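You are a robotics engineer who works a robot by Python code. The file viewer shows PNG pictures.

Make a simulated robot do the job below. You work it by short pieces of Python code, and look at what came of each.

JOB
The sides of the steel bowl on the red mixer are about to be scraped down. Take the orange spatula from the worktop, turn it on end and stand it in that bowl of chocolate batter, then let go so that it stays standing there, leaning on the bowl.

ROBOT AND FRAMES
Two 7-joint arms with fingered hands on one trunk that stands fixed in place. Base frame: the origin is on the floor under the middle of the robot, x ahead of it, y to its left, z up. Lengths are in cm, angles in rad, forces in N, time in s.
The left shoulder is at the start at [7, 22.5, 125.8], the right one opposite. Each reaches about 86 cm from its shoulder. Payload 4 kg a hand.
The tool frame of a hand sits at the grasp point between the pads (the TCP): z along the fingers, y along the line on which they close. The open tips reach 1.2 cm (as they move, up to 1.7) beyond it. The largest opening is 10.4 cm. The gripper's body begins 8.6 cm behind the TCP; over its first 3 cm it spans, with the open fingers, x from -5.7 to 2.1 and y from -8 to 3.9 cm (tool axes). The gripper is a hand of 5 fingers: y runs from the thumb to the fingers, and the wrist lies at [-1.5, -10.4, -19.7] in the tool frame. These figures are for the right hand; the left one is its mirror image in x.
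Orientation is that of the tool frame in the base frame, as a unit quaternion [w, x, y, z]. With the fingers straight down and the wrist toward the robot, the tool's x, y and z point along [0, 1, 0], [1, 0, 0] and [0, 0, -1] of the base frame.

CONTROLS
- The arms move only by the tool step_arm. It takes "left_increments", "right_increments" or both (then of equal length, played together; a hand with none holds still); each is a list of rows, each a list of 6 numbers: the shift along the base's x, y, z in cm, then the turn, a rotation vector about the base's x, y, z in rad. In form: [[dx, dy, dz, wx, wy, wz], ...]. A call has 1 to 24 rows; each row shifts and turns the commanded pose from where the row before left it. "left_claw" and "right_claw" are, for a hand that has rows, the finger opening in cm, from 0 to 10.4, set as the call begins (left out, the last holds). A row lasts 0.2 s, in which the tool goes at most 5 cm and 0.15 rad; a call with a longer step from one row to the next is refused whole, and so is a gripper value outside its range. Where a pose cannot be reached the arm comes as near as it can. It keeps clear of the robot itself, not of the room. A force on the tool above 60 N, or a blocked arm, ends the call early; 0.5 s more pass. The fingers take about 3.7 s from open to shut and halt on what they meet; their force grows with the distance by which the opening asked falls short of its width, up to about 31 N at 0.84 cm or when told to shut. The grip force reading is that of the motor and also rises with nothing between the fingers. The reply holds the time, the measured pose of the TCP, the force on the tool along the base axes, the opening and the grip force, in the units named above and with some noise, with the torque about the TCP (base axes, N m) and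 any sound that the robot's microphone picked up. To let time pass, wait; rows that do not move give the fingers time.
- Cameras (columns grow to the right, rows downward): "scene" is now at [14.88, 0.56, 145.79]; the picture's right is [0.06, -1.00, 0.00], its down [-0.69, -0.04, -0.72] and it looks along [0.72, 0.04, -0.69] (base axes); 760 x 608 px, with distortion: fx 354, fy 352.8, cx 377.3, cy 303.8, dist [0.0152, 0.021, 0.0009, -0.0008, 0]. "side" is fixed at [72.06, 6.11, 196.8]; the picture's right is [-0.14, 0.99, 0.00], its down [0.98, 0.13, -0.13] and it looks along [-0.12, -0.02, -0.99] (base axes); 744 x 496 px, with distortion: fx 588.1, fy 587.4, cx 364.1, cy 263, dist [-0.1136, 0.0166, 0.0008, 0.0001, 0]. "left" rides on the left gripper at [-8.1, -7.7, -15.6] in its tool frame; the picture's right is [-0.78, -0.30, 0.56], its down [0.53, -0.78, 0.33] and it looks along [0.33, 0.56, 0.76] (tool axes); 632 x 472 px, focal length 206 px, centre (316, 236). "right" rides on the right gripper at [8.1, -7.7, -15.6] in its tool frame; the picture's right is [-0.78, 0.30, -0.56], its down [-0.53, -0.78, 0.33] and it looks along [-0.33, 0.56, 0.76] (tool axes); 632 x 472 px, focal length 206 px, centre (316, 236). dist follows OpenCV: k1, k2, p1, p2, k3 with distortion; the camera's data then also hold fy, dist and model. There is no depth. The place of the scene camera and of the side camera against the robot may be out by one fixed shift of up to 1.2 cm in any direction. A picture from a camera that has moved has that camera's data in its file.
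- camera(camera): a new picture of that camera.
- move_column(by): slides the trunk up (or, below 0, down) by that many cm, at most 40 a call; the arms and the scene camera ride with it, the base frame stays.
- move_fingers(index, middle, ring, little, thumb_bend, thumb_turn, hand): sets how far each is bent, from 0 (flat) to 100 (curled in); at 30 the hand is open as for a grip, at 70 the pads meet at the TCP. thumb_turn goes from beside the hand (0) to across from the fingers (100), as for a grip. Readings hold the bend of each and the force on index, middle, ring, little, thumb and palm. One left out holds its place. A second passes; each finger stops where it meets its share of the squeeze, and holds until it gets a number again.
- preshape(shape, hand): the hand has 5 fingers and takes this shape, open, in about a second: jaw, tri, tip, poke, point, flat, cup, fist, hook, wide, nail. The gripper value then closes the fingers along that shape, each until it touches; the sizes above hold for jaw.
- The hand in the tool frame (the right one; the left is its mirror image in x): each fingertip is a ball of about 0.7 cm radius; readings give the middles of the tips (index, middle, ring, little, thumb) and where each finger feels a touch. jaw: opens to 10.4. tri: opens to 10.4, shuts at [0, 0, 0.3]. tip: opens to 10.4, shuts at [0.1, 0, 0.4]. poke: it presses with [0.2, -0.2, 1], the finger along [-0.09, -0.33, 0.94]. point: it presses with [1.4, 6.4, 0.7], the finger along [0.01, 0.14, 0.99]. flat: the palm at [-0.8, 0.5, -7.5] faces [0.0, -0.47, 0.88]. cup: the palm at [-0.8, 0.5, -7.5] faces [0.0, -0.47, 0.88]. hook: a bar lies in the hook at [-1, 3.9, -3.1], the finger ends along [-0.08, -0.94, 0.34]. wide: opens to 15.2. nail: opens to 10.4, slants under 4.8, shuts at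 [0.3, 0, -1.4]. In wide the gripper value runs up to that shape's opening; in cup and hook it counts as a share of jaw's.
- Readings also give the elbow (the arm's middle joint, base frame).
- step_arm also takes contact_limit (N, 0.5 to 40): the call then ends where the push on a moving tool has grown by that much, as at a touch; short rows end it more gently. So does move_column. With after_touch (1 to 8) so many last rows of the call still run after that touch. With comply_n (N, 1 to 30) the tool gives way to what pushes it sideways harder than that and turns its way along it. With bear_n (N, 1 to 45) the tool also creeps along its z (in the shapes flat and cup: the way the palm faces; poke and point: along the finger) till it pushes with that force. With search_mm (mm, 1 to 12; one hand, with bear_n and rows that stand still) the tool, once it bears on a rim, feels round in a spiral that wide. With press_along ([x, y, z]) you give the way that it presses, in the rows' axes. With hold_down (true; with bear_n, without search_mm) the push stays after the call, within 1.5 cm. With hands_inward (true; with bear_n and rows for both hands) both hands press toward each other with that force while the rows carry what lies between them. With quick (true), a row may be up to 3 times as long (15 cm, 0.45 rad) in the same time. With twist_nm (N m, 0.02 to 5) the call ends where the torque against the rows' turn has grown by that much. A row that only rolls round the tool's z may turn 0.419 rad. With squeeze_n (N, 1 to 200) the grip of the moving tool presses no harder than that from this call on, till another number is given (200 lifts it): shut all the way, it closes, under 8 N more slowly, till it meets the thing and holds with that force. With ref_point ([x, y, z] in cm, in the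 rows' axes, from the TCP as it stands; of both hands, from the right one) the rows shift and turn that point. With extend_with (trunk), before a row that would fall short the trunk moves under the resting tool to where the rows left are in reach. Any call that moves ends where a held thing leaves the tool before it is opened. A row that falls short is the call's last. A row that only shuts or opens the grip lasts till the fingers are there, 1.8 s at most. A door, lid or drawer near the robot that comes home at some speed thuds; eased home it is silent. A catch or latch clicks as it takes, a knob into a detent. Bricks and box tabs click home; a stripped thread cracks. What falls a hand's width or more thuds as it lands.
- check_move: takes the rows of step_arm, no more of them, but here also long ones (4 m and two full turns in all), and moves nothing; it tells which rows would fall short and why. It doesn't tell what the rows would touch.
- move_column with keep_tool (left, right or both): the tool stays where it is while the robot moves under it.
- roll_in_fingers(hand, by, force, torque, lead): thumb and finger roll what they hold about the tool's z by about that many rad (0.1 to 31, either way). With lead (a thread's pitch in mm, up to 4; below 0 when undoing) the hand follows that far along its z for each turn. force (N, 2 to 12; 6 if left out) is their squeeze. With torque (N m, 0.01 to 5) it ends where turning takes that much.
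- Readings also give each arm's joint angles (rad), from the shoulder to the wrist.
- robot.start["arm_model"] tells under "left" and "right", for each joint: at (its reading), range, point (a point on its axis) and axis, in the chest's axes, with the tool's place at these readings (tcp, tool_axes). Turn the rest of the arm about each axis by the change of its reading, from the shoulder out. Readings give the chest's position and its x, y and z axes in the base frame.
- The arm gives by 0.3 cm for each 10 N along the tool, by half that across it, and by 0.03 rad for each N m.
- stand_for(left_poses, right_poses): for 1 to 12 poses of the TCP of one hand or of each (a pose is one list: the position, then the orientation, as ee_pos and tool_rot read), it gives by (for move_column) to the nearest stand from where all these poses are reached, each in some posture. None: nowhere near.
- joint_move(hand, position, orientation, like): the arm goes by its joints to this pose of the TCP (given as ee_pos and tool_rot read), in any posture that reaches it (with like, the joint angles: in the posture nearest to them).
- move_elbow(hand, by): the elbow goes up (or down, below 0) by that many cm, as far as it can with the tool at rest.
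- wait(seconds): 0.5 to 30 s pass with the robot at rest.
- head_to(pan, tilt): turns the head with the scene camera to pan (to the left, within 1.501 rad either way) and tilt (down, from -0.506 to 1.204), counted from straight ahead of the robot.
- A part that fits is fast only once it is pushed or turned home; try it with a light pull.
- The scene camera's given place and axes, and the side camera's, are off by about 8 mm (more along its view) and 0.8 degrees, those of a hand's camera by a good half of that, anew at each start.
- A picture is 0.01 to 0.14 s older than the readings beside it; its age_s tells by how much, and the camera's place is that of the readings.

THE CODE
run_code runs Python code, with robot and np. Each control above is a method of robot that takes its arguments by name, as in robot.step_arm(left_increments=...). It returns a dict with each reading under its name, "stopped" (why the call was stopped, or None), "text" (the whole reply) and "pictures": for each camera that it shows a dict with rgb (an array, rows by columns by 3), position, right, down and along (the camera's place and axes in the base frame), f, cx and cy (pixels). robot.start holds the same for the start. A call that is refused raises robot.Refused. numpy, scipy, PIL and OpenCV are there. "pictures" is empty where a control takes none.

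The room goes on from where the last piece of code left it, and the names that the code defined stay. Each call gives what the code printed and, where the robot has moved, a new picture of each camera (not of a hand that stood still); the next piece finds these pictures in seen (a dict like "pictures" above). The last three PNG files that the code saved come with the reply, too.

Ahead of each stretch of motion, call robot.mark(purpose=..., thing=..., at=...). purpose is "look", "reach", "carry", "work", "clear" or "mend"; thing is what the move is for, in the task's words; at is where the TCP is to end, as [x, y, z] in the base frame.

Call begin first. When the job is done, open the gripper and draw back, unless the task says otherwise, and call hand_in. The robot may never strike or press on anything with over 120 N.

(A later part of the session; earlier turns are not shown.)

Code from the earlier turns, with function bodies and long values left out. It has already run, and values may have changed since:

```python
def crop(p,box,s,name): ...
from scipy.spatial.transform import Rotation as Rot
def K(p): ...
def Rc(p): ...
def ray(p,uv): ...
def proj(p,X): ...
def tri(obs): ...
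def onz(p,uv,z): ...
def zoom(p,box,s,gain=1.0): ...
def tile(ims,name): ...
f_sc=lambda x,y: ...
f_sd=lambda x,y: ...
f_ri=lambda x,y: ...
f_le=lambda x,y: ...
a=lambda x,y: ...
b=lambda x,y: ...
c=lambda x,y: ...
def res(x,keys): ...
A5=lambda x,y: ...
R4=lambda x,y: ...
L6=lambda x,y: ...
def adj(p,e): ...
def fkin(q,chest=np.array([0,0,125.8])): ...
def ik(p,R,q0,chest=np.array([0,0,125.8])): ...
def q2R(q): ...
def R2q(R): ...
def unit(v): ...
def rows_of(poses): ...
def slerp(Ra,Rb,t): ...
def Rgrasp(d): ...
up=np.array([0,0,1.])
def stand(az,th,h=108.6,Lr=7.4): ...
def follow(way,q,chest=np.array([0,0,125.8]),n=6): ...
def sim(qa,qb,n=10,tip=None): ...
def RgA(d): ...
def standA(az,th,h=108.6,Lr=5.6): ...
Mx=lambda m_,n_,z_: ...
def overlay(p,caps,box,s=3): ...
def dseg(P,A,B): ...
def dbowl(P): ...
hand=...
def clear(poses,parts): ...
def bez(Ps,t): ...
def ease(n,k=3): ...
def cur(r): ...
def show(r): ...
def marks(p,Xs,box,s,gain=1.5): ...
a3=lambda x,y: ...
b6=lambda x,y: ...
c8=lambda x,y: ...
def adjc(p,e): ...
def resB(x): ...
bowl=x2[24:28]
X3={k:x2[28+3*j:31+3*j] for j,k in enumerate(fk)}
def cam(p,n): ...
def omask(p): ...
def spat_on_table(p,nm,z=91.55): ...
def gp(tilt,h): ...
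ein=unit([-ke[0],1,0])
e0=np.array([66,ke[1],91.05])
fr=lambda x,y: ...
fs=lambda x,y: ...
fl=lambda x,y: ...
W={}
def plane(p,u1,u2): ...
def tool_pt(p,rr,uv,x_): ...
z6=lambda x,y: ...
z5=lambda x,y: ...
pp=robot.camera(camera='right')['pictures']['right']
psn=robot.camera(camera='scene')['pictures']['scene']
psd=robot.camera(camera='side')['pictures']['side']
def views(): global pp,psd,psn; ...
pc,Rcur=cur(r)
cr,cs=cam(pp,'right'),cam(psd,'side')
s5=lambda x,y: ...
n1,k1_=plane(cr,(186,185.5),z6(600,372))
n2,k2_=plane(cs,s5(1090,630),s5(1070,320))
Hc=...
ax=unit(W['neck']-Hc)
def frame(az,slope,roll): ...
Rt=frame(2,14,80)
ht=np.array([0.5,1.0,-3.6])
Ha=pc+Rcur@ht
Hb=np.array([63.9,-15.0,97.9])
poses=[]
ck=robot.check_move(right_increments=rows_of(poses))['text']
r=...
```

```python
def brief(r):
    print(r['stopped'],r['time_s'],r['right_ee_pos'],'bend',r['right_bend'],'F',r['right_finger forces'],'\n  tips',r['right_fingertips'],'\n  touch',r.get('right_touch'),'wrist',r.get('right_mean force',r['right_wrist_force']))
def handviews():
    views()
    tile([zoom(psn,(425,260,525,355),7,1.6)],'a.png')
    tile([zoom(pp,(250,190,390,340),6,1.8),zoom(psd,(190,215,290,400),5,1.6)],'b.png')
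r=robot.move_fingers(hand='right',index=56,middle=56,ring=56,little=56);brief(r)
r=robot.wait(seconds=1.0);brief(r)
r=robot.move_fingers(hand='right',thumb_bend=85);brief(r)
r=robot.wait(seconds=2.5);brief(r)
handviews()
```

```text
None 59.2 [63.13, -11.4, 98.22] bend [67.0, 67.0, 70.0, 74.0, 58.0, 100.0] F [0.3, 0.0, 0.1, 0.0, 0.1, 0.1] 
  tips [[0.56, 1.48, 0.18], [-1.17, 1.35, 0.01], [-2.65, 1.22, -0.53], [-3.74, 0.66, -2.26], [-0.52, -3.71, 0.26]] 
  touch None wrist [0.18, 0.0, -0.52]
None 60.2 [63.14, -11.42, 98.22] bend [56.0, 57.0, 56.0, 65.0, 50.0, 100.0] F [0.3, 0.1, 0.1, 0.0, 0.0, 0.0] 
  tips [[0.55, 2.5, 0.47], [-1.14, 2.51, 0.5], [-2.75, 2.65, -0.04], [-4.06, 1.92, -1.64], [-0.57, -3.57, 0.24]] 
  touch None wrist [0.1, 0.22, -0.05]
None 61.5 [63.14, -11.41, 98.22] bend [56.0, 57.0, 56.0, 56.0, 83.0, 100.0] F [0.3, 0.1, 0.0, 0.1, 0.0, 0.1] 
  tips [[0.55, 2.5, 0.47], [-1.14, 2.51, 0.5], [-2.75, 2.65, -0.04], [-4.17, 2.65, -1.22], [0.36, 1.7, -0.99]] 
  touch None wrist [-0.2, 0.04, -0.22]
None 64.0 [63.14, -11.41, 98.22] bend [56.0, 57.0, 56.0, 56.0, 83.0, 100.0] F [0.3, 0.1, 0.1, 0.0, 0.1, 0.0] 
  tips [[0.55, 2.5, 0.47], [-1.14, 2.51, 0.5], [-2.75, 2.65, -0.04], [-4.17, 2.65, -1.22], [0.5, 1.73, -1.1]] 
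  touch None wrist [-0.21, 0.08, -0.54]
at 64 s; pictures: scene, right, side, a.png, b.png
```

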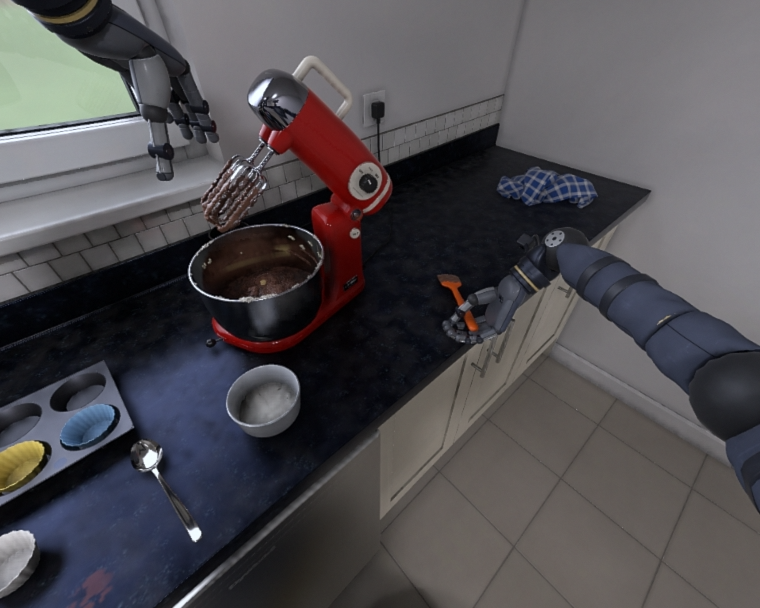

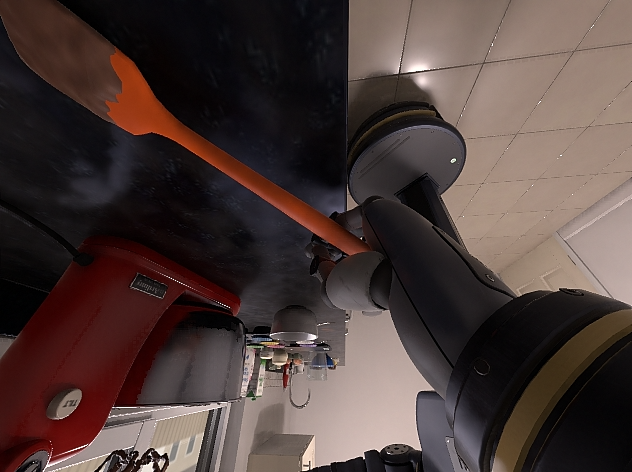

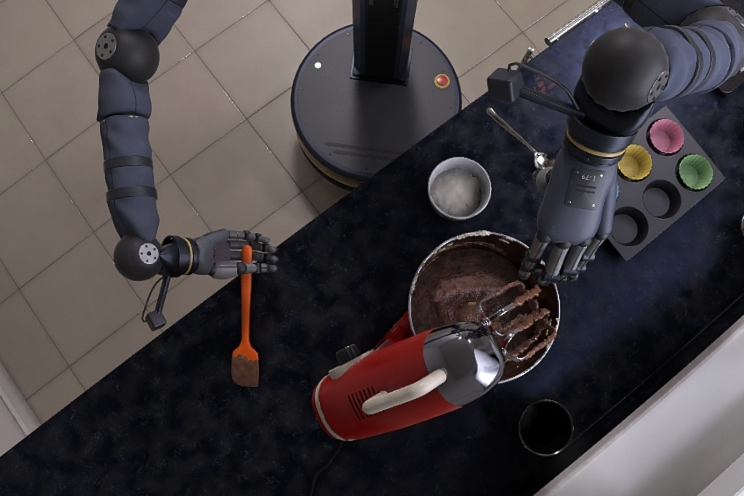

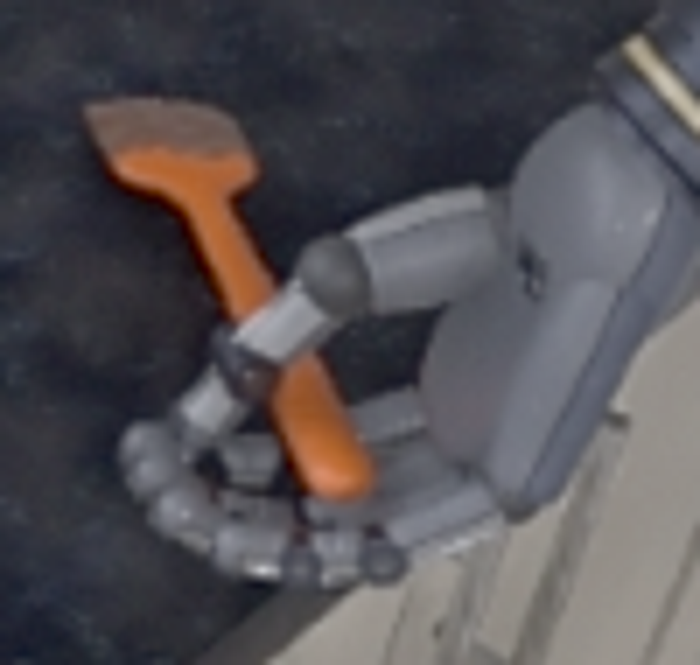

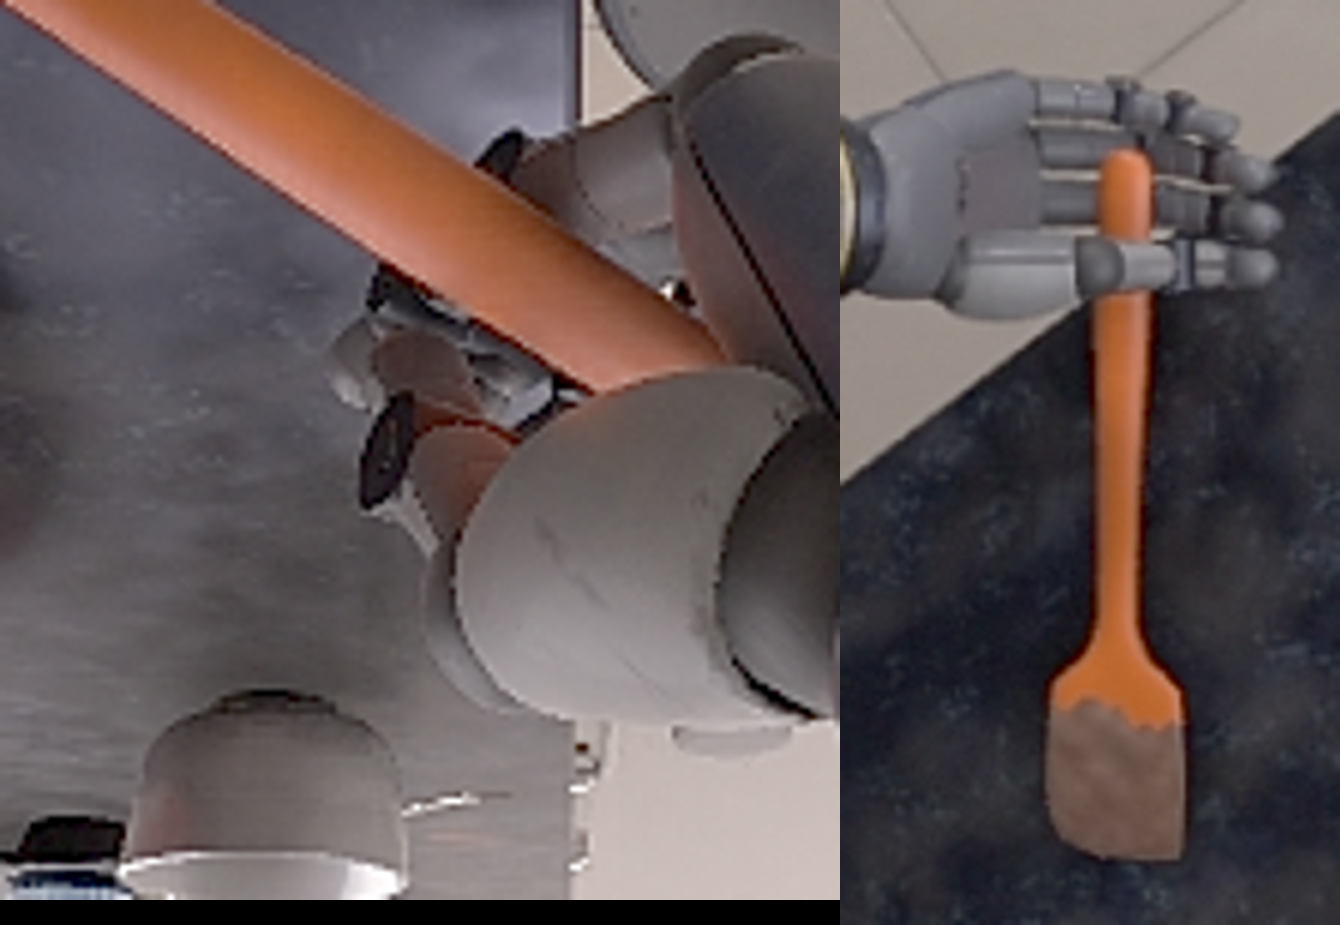

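```python
pc,Rcur=cur(r)
robot.mark(purpose='mend',thing='orange spatula',at=[float(v) for v in pc+[0,0,1.0]])
r=robot.move_fingers(hand='right',thumb_bend=50);brief(r)
r=robot.step_arm(right_increments=[[0.1,0,0.3,0,0,0],[0.2,0,0.4,0,0,0],[0.2,0,0.3,0,0,0]]);brief(r)
if r['right_fingertips'][4][1]>-1: r=robot.wait(seconds=1.0);brief(r)
r=robot.preshape(shape='hook',hand='right');brief(r)
handviews()
```

```text
None 65.3 [63.14, -11.41, 98.22] bend [56.0, 57.0, 56.0, 56.0, 52.0, 100.0] F [0.3, 0.0, 0.0, 0.0, 0.0, 0.0] 
  tips [[0.55, 2.5, 0.47], [-1.14, 2.51, 0.5], [-2.75, 2.65, -0.04], [-4.17, 2.65, -1.22], [-0.39, -3.16, 0.31]] 
  touch None wrist [-0.13, 0.2, -0.38]
None 66.1 [63.77, -11.4, 99.2] bend [56.0, 57.0, 56.0, 56.0, 51.0, 100.0] F [0.3, 0.0, 0.0, 0.0, 0.0, 0.0] 
  tips [[0.55, 2.5, 0.47], [-1.14, 2.51, 0.5], [-2.75, 2.65, -0.04], [-4.17, 2.65, -1.22], [-0.52, -3.35, 0.27]] 
  touch None wrist [0.0, 0.1, -0.4]
None 67.7 [63.8, -11.34, 99.2] bend [58.0, 50.0, 54.0, 62.0, 78.0, 16.0] F [0.0, 0.0, 0.0, 0.0, 0.1, 0.0] 
  tips [[0.74, 3.38, -1.59], [-1.1, 3.9, -0.92], [-2.81, 3.39, -1.5], [-4.72, 2.56, -2.78], [4.94, 4.95, -4.15]] 
  touch None wrist [-1.0, 0.2, 0.2]
at 68 s; pictures: scene, right, side, a.png, b.png
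```

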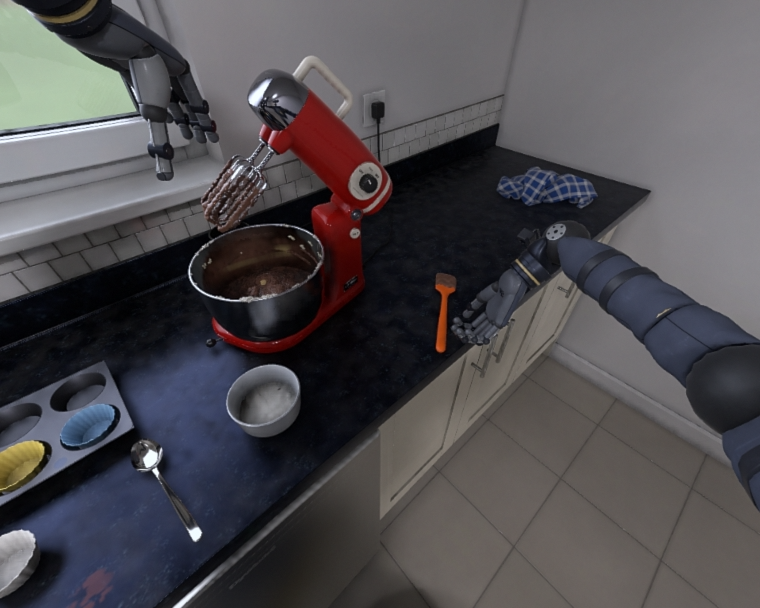

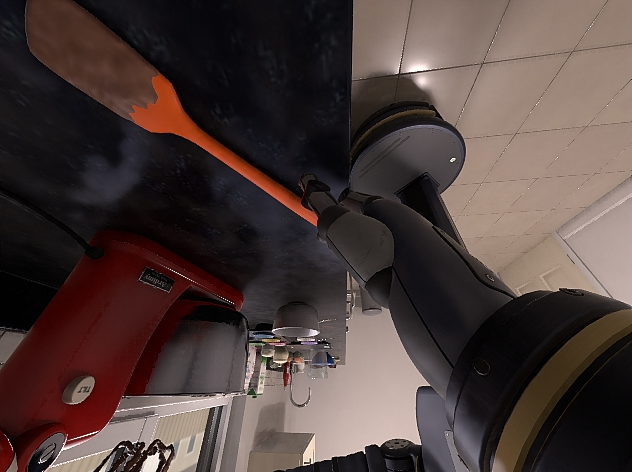

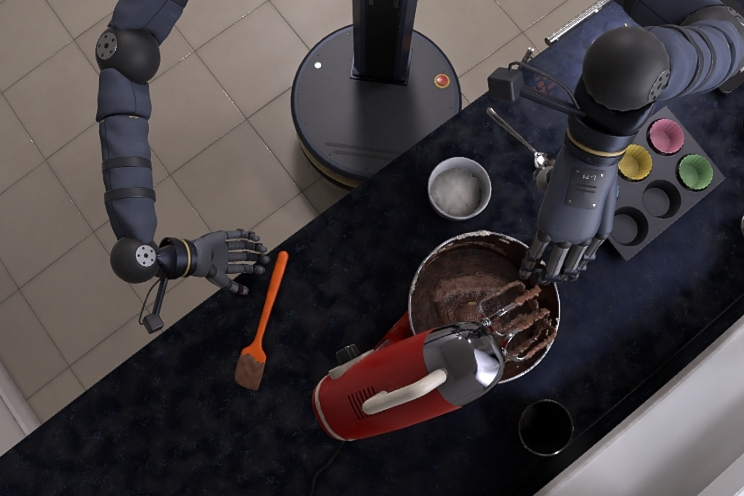

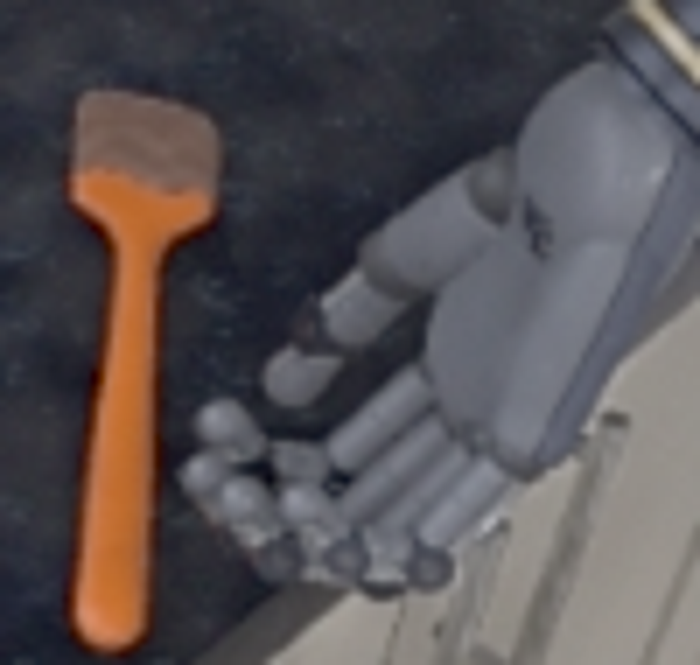

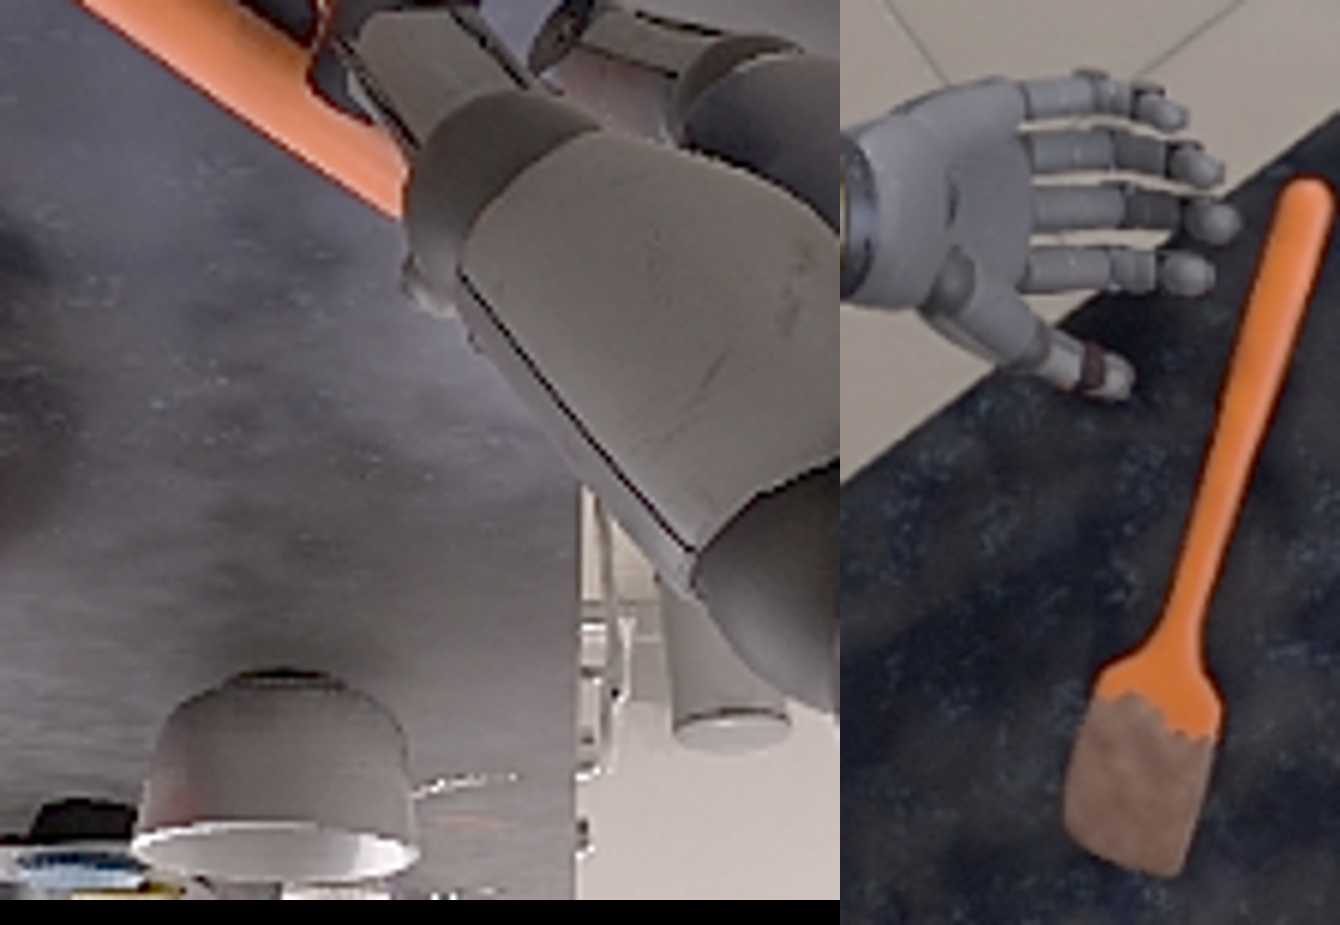

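```python
pc,Rcur=cur(r);qn=np.array(r['right_joint angles'])
pl=robot.camera(camera='left')['pictures']['left']
ks=[]
for nm,p in(('side',psd),('scene',psn),('left',pl)):
    k,a_,b_=spat_on_table(p,nm);print(nm,'slope %.3f y66 %.2f'%tuple(k),a_,b_);ks.append(np.r_[k,a_])
k=np.mean(ks,0);d=unit([1,k[0],0]);hend=np.array([k[2],k[1]+k[0]*(k[2]-66),91.6]);psi=np.degrees(np.arctan(k[0]));print(hend,psi)
g0=hend+5.2*d
Rh=frame(psi,0,0);ph=np.r_[g0[:2],95.5]
g1=np.array([59.5,-16.1,91.6]);print('outside',(g1-e0)@ein)
Rf=frame(10,0,90);pf=g1-Rf@np.array([0,0,0.3])
def standP(uaz,zaz,th,Lr=5.4,tilt=7):
    uaz,zaz,th=np.radians([uaz,zaz,th]);u=np.array([np.cos(uaz),np.sin(uaz),0]);s_=np.cos(th)*up+np.sin(th)*u
    z_=np.array([np.cos(zaz),np.sin(zaz),0]);z_=unit(z_-(z_@s_)*s_);R_=np.c_[-s_,np.cross(z_,-s_),z_]
    return np.r_[bowl[:2],bowl[2]]+10.6*u+Lr*s_,R_@Rot.from_rotvec([0,0,-np.radians(tilt)]).as_matrix()
ps,Rs=standP(-125,-15,22)
way=[(pc,Rcur),(ph,Rh),(ph-3.2*up,Rh),(np.r_[g1[:2],92.3],frame(14,0,0)),(pf,Rf),(pf+[-2,8,10],frame(0,25,90)),(ps+16*up,Rs),(ps,Rs)]
follow(way,qn,n=10)
print(robot.check_move(right_increments=rows_of(way))['text'])
```

```text
side slope -0.145 y66 -11.27 59.39528358554566 75.98118319939321
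scene slope -0.143 y66 -11.27 59.408344835580706 75.72255970378721
left slope -0.143 y66 -11.23 59.66399063936948 75.97518308260011
[ 59.49 -10.32  91.6 ] -8.164174110894537
outside -2.274944867493442
  [ 64.64 -11.06  95.5 ] [ 1.46 -0.1  -1.81  0.56 -1.89  1.82 -0.78] 0.0 elb [ 39.38 -17.43 121.61] wr [ 64.63  -0.51 115.22]
  [ 64.64 -11.06  92.3 ] [ 1.4  -0.14 -1.83  0.46 -1.91  1.76 -0.81] 0.0 elb [ 38.8  -15.97 119.66] wr [ 64.63  -0.51 112.02]
  [ 59.5 -16.1  92.3] [ 1.49  0.3  -1.89  1.32 -2.01  1.7  -0.73] 0.0 elb [ 38.92 -30.37 122.57] wr [ 55.52  -6.33 112.02]
  [ 59.55 -16.4   91.6 ] [ 1.03  0.57 -1.2   0.75 -0.99  1.42 -1.82] 0.0 elb [ 32.04 -38.66 111.53] wr [ 61.5  -36.07 102.04]
  [ 57.55  -8.4  101.6 ] [ 1.15  0.64 -1.26  1.16 -0.9   1.38 -1.02] 0.0 elb [ 32.4  -40.68 115.03] wr [ 60.61 -28.12 111.7 ]
  [ 58.6   13.37 129.14] [ 1.03 -0.1  -1.08  1.77 -0.55 -1.17 -0.4 ] 0.0 elb [ 35.42 -17.34 109.76] wr [ 36.89   9.26 125.73]
  [ 58.6   13.37 113.14] [ 0.78 -0.01 -1.26  1.64 -0.93 -1.03 -0.05] 0.0 elb [ 30.61 -20.36 102.78] wr [ 36.89   9.26 109.73]
every row is in reach
right fingertips at the last pose, as now bent (base frame): [[58.1, 17.1, 113.0], [58.5, 17.0, 115.1], [57.5, 16.4, 116.5], [55.6, 15.5, 118.1], [56.8, 20.1, 109.1]]
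at 68 s; pictures: scene, side
```

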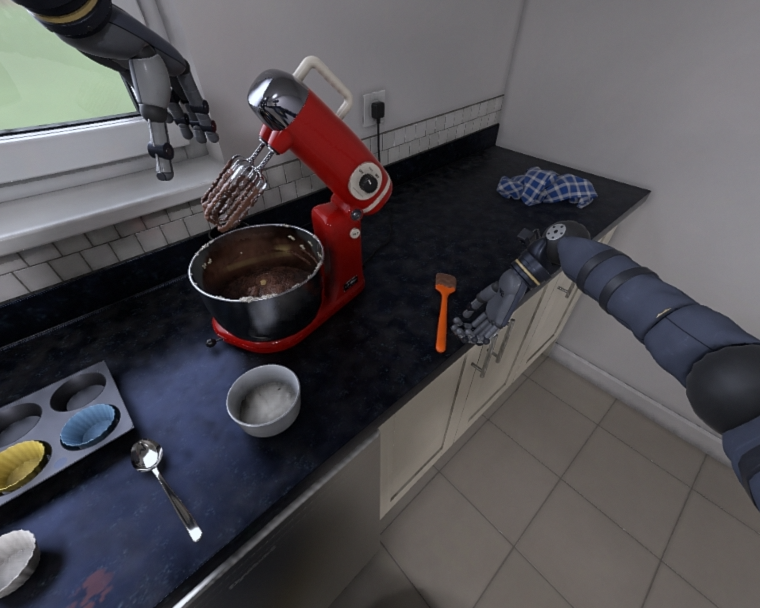

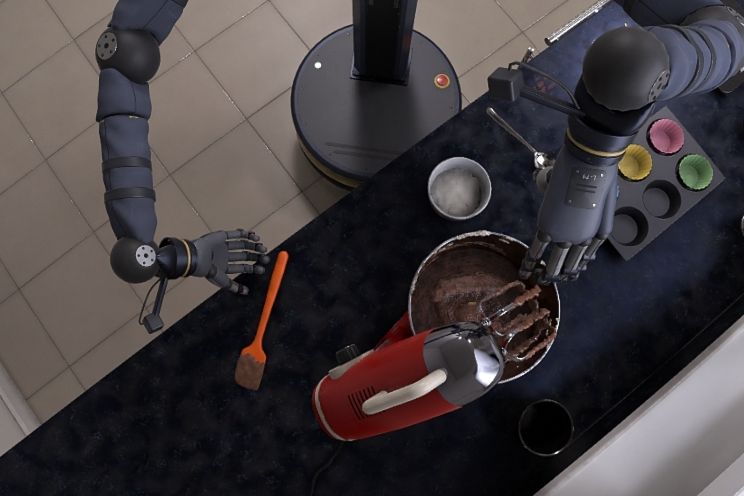

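```python
poses=[(bez([pc,(pc+ph)/2+1.2*up,ph],t),slerp(Rcur,Rh,t)) for t in ease(13)]
print(clear(poses,hand))
robot.mark(purpose='mend',thing='orange spatula',at=[float(g0[0]),float(g0[1]),92.3])
r=robot.step_arm(right_increments=rows_of(poses));brief(r)
r=robot.preshape(shape='tri',hand='right');brief(r)
pc,Rcur=cur(r);tg=np.r_[g0[:2],93.4]
poses=[(pc+(tg-pc)*t,slerp(Rcur,Rh,t)) for t in ease(12)]
r=robot.step_arm(right_increments=rows_of(poses),right_claw=3.2);brief(r)
def handviews(b1=(400,260,500,355),b2=(210,215,310,400)):
    views()
    tile([zoom(psn,b1,7,1.6)],'a.png')
    tile([zoom(pp,(250,190,390,340),6,1.8),zoom(psd,b2,5,1.6)],'b.png')
handviews()
def prof(p,nm,r,z=91.55):
    pc,Rcur=cur(r);cc=cam(p,nm);vv,uu=np.nonzero(omask(p))
    Q=np.array([onz(cc,(u+.5,v+.5),z) for u,v in zip(uu,vv)]);T=(Q-pc)@Rcur
    T=T[(abs(T[:,1])<4)&(T[:,0]>-8)&(T[:,0]<22)]
    print(nm,'xmin %.2f'%T[:,0].min(),[(x_,float(round(T[abs(T[:,0]-x_)<1,1].mean(),2))) for x_ in(-3,-1,1,3,5,8) if (abs(T[:,0]-x_)<1).sum()>3])
prof(pp,'right',r);prof(psn,'scene',r)
```

```text
{'head': (5.5, 'cam', 13), 'knob': (5.4, 'wr', 13), 'col': (7.4, 'cam', 13), 'beatN': (16.7, 'wr', 13), 'beatF': (19.6, 'wr', 13), 'Lfing': (22.2, 'wr', 13), 'Lthumb': (25.2, 'wr', 13), 'Lcam': (31.8, 'wr', 12), 'Lpalm': (26.9, 'wr', 13), 'sugar': (23.8, 'wr', 13), 'bowl': (10.1, 'wr', 13)}
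None 70.7 [64.72, -11.05, 95.47] bend [60.0, 53.0, 58.0, 67.0, 75.0, 13.0] F [0.1, 0.0, 0.1, 0.0, 0.0, 0.0] 
  tips [[0.8, 3.36, -1.71], [-1.08, 3.58, -1.08], [-2.83, 3.05, -1.59], [-4.6, 2.21, -3.01], [4.92, 4.89, -4.17]] 
  touch None wrist [0.0, 0.0, 0.5]
None 71.6 [64.71, -11.05, 95.45] bend [31.0, 32.0, 93.0, 94.0, 32.0, 90.0] F [0.0, 0.1, 0.0, 0.1, 0.0, 0.0] 
  tips [[0.9, 5.75, 0.25], [-0.86, 5.71, 0.35], [-2.49, -0.58, -5.18], [-3.66, -0.83, -5.88], [0.45, -5.61, 0.28]] 
  touch None wrist [-0.4, -0.3, 0.3]
None 75.5 [64.58, -10.98, 93.43] bend [57.0, 58.0, 95.0, 96.0, 58.0, 100.0] F [0.1, 0.0, 0.0, 0.1, 0.0, 0.1] 
  tips [[0.95, 2.27, 0.43], [-0.96, 2.26, 0.38], [-2.59, -0.71, -5.41], [-3.71, -0.84, -6.18], [-0.08, -2.48, 0.3]] 
  touch None wrist [-0.7, -0.5, -0.1]
right xmin -3.26 [(-3, 0.13), (-1, 0.06), (1, 0.03), (3, 0.06), (5, 0.04), (8, 0.02)]
scene xmin -5.22 [(-3, 0.09), (-1, 0.07), (1, 0.04)]
at 76 s; pictures: scene, right, side, a.png, b.png
```

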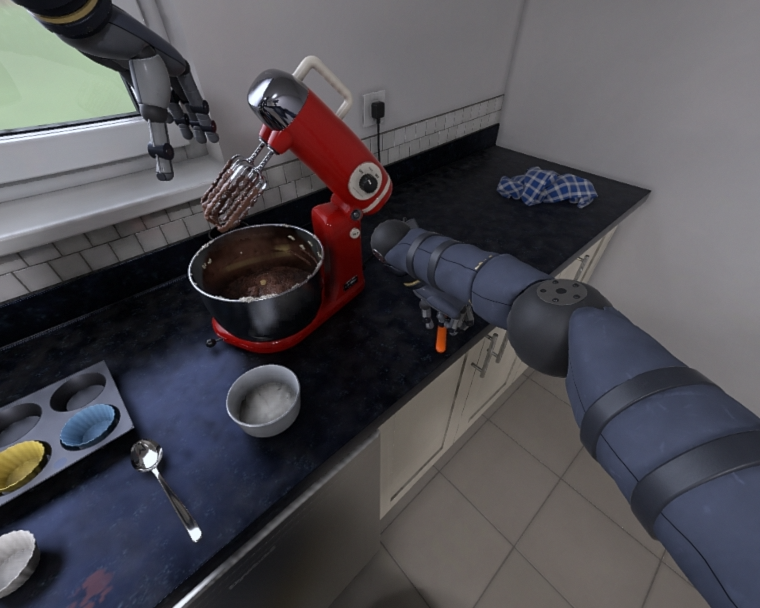

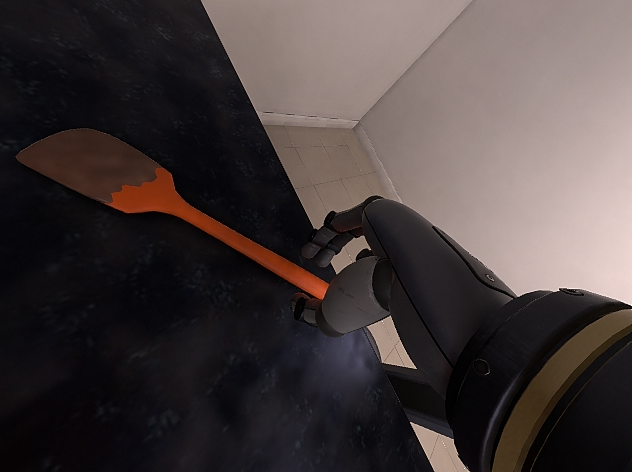

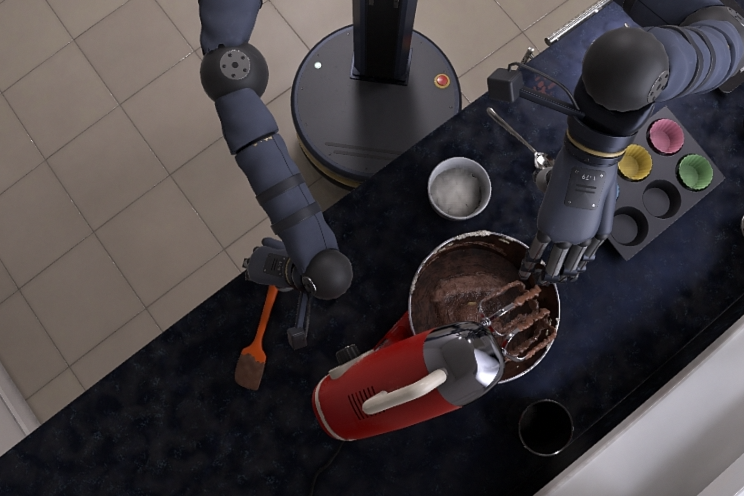

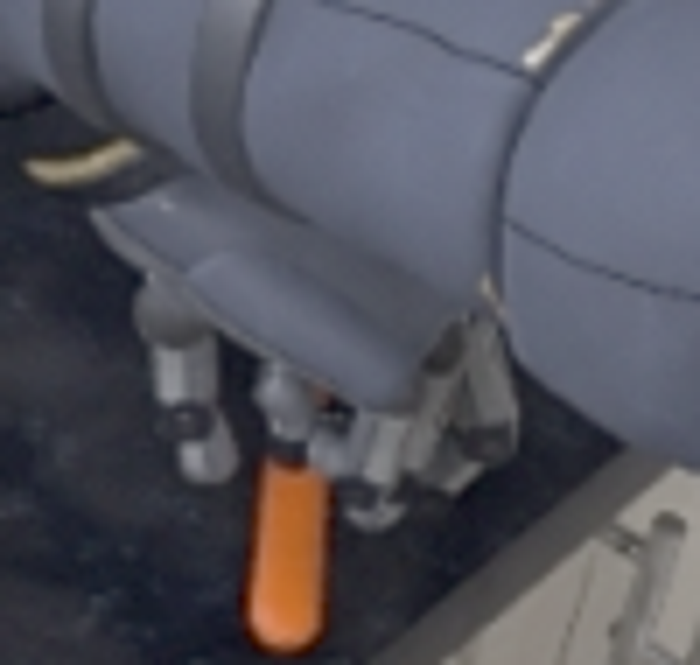

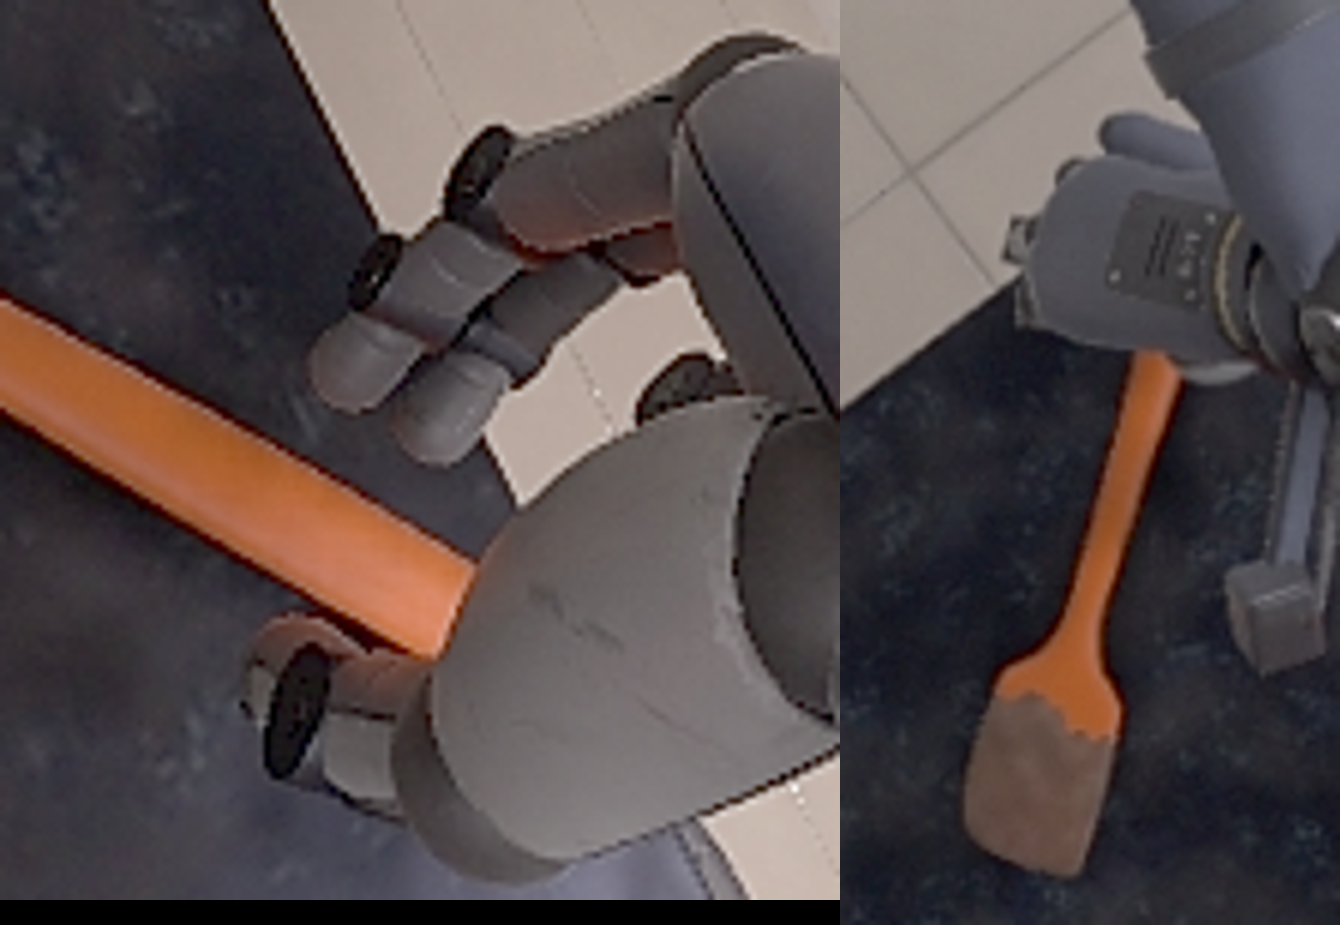

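```python
rows=[[0,-0.08,-0.4,0,0,0],[0,0,-0.4,0,0,0]]+[[0,0,-0.12,0,0,0]]*7
r=robot.step_arm(right_increments=rows,contact_limit=3);brief(r)
r=robot.step_arm(right_increments=[[0]*6]*2,right_claw=0,squeeze_n=4);show(r)
handviews();prof(pp,'right',r);prof(psn,'scene',r)
```

```text
stopped in row 9 (right hand): the force on the tool changed by as much as was asked; the commanded pose now lies on the row's line, as far along as the tool got 77.8 [64.58, -11.17, 92.2] bend [57.0, 58.0, 95.0, 96.0, 58.0, 100.0] F [0.4, 0.1, 0.1, 0.0, 0.2, 0.1] 
  tips [[0.95, 2.27, 0.43], [-0.96, 2.26, 0.38], [-2.59, -0.71, -5.41], [-3.71, -0.84, -6.18], [-0.08, -2.48, 0.3]] 
  touch [[1.33, 2.37, 1.26], None, None, None, None] wrist [0.2, 0.2, 0.1]
stopped None
time_s: 79.5
right_ee_pos: [64.68, -11.33, 92.27]
right_tool_rot: [-0.001, 0.997, -0.072, 0.0]
right_wrist_force: [0.0, -0.1, 1.5]
right_mean force: [0.04, 0.07, 1.44]
right_torque: [0.03, -0.01, 0.0]
right_gripper_width: 1.16
right_gripper_force: 3.9
right_shape: tri
right_bend: [65.0, 65.0, 98.0, 100.0, 65.0, 100.0]
right_finger forces: [3.2, 1.1, 0.0, 0.0, 3.7, 0.0]
right_fingertips: [[0.9, 1.29, 0.38], [-0.83, 1.46, 0.38], [-2.49, -0.69, -6.06], [-3.63, -0.75, -6.58], [-0.07, -1.5, 0.34]]
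right_touch: [[0.82, 0.76, 0.72], [-0.78, 0.86, 0.57], -, -, [0.02, -0.9, 0.51]]
right_joint angles: [1.4, -0.122, -1.831, 0.492, -1.895, 1.765, -0.791]
right_elbow: [38.87, -16.59, 119.81]
right joints allow a turn about the tool's z of: [0.0, -2.269]
trunk travel left (down, up): [-75.3, 18.7]
chest position: [-0.02, -0.07, 125.87]
right xmin -2.64 [(-3, 0.33), (-1, 0.04), (1, -0.02), (3, -0.21), (5, -0.17), (8, -0.18)]
scene xmin -5.38 [(-3, -0.23), (-1, -0.36)]
at 80 s; pictures: scene, right, side, a.png, b.png
```

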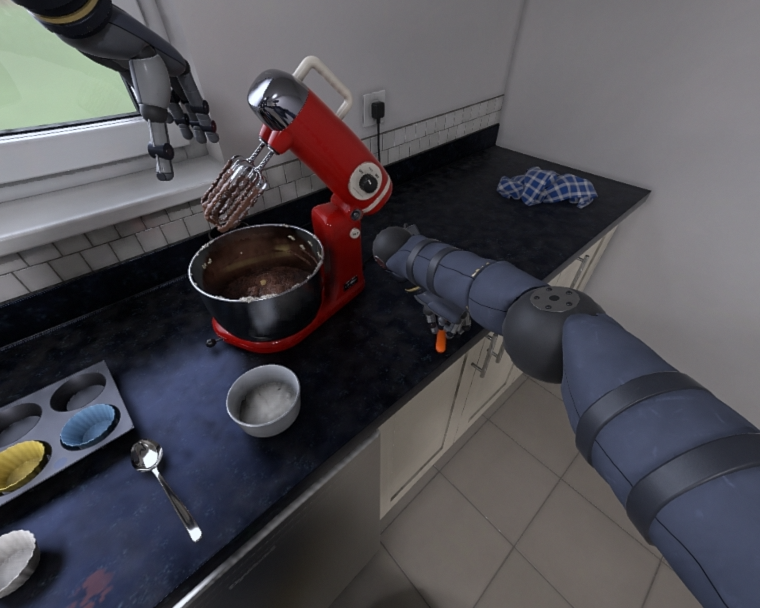

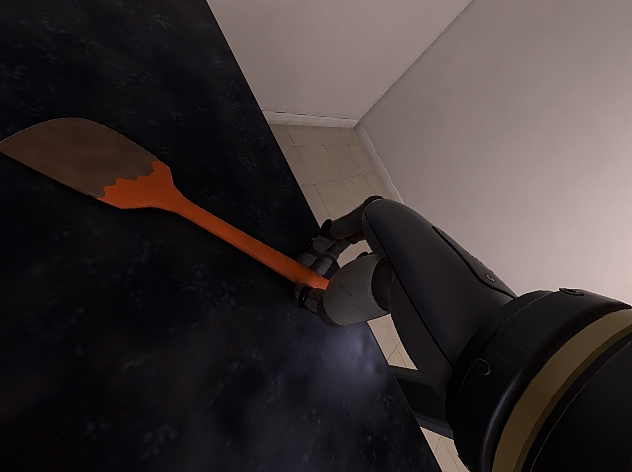

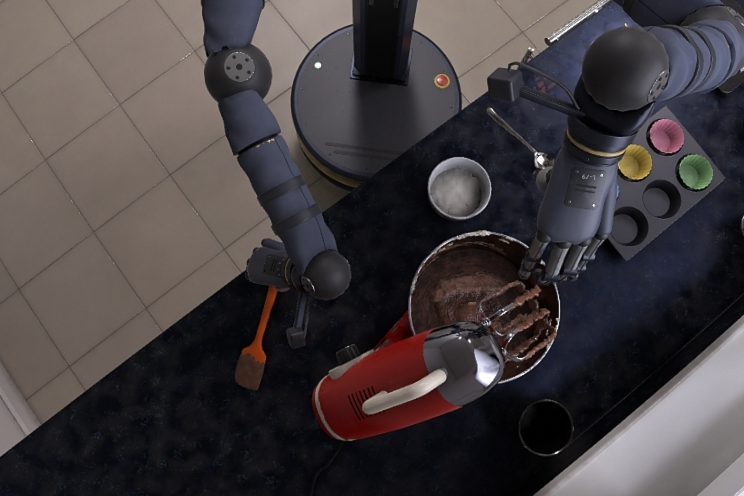

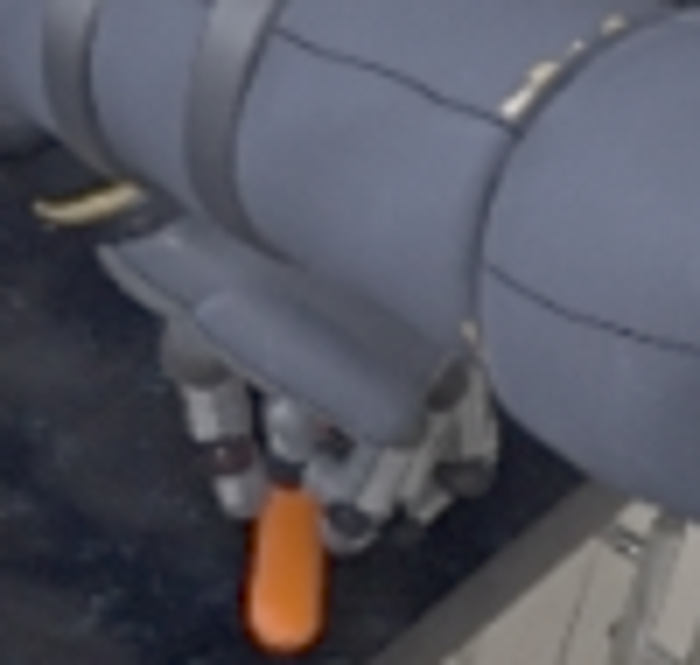

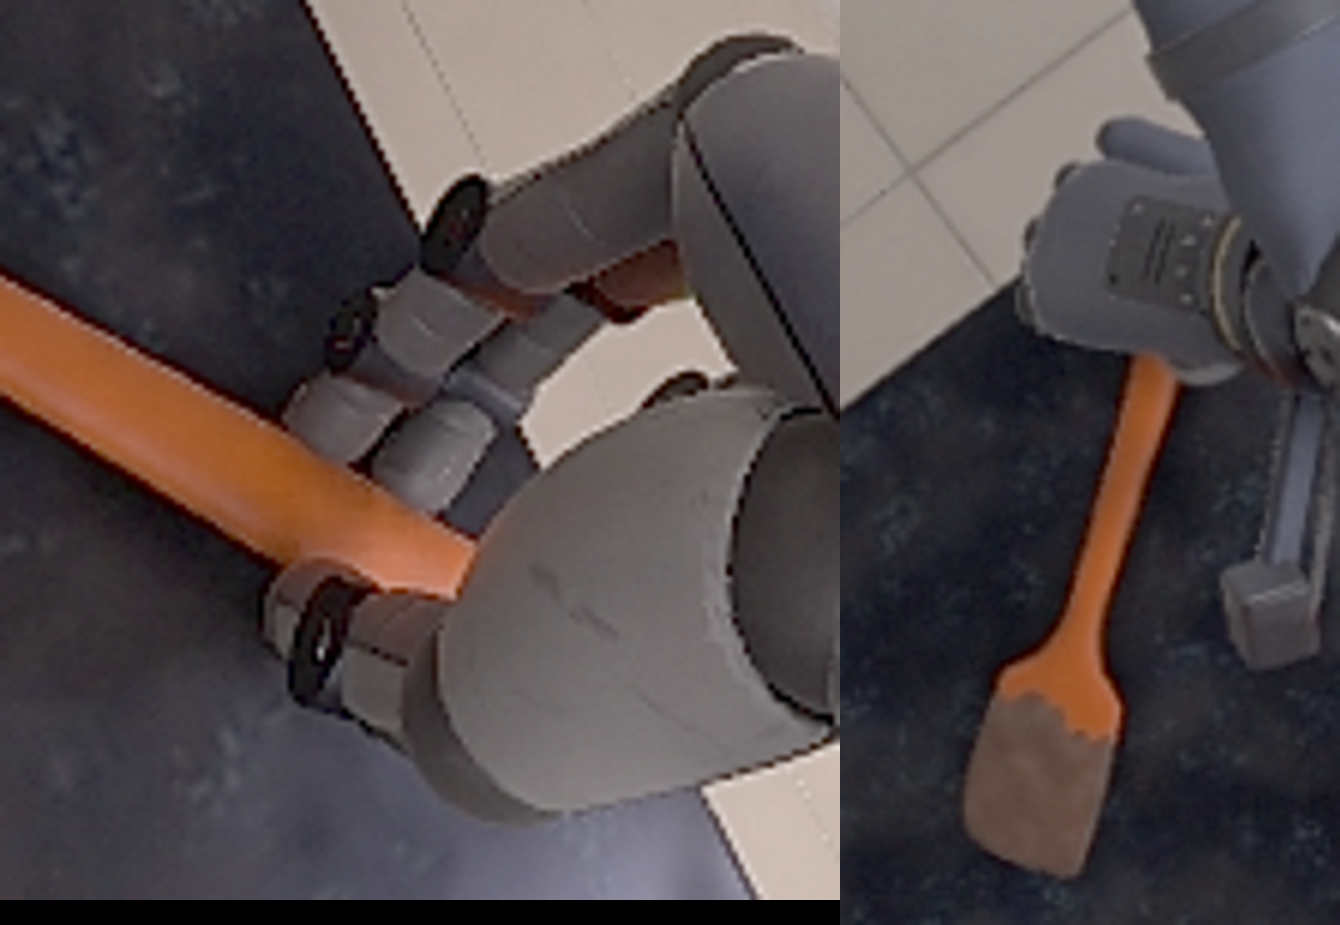

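```python
pc,Rcur=cur(r);g1=np.array([60.3,-16.6,pc[2]])
ts=ease(16);poses=[(pc,Rcur)];R_=Rcur
for t0,t1 in zip(ts[:-1],ts[1:]):
    dp=(g1-pc)*(t1-t0);R_=Rot.from_rotvec([0,0,(dp@R_[:,1])/15.5]).as_matrix()@R_
    poses.append((pc+(g1-pc)*t1+0.05*up,R_))
print(np.degrees(np.arctan2(R_[1,0],R_[0,0])))
robot.mark(purpose='mend',thing='orange spatula',at=[float(v) for v in g1])
r=robot.step_arm(right_increments=rows_of(poses));show(r)
handviews((430,280,530,375),(190,195,290,380));prof(pp,'right',r);prof(psn,'scene',r);prof(psd,'side',r)
```

```text
10.815593520428747
stopped None
time_s: 83.2
right_ee_pos: [60.27, -16.35, 92.33]
right_tool_rot: [0.0, 0.995, 0.095, 0.002]
right_wrist_force: [1.0, 1.2, 1.6]
right_torque: [0.02, -0.03, 0.01]
right_gripper_width: 1.02
right_gripper_force: 4.2
right_shape: tri
right_bend: [65.0, 66.0, 100.0, 100.0, 66.0, 100.0]
right_finger forces: [2.3, 1.3, 0.0, 0.1, 4.0, 0.0]
right_fingertips: [[0.87, 1.2, 0.5], [-0.96, 1.33, 0.37], [-2.59, -0.67, -6.17], [-3.74, -0.59, -6.81], [0.06, -1.44, 0.4]]
right_touch: [[0.86, 0.72, 0.6], [-0.91, 0.75, 0.59], -, -, [-0.07, -0.94, 0.6]]
right_joint angles: [1.47, 0.286, -1.857, 1.267, -2.011, 1.721, -0.724]
right_elbow: [38.87, -29.9, 122.22]
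right joints allow a turn about the tool's z of: [1.222, -1.92]
trunk travel left (down, up): [-75.3, 18.7]
chest position: [0.01, -0.05, 125.91]
right xmin -2.59 [(-3, 0.19), (-1, -0.04), (1, -0.39), (3, -0.35), (5, -0.27), (8, -0.28)]
scene xmin -5.29 [(-3, -0.27), (-1, -0.36), (1, -0.17)]
side xmin 0.86 [(1, -0.45), (3, -0.42), (5, -0.35), (8, -0.34)]
at 83 s; pictures: scene, right, side, a.png, b.png
```

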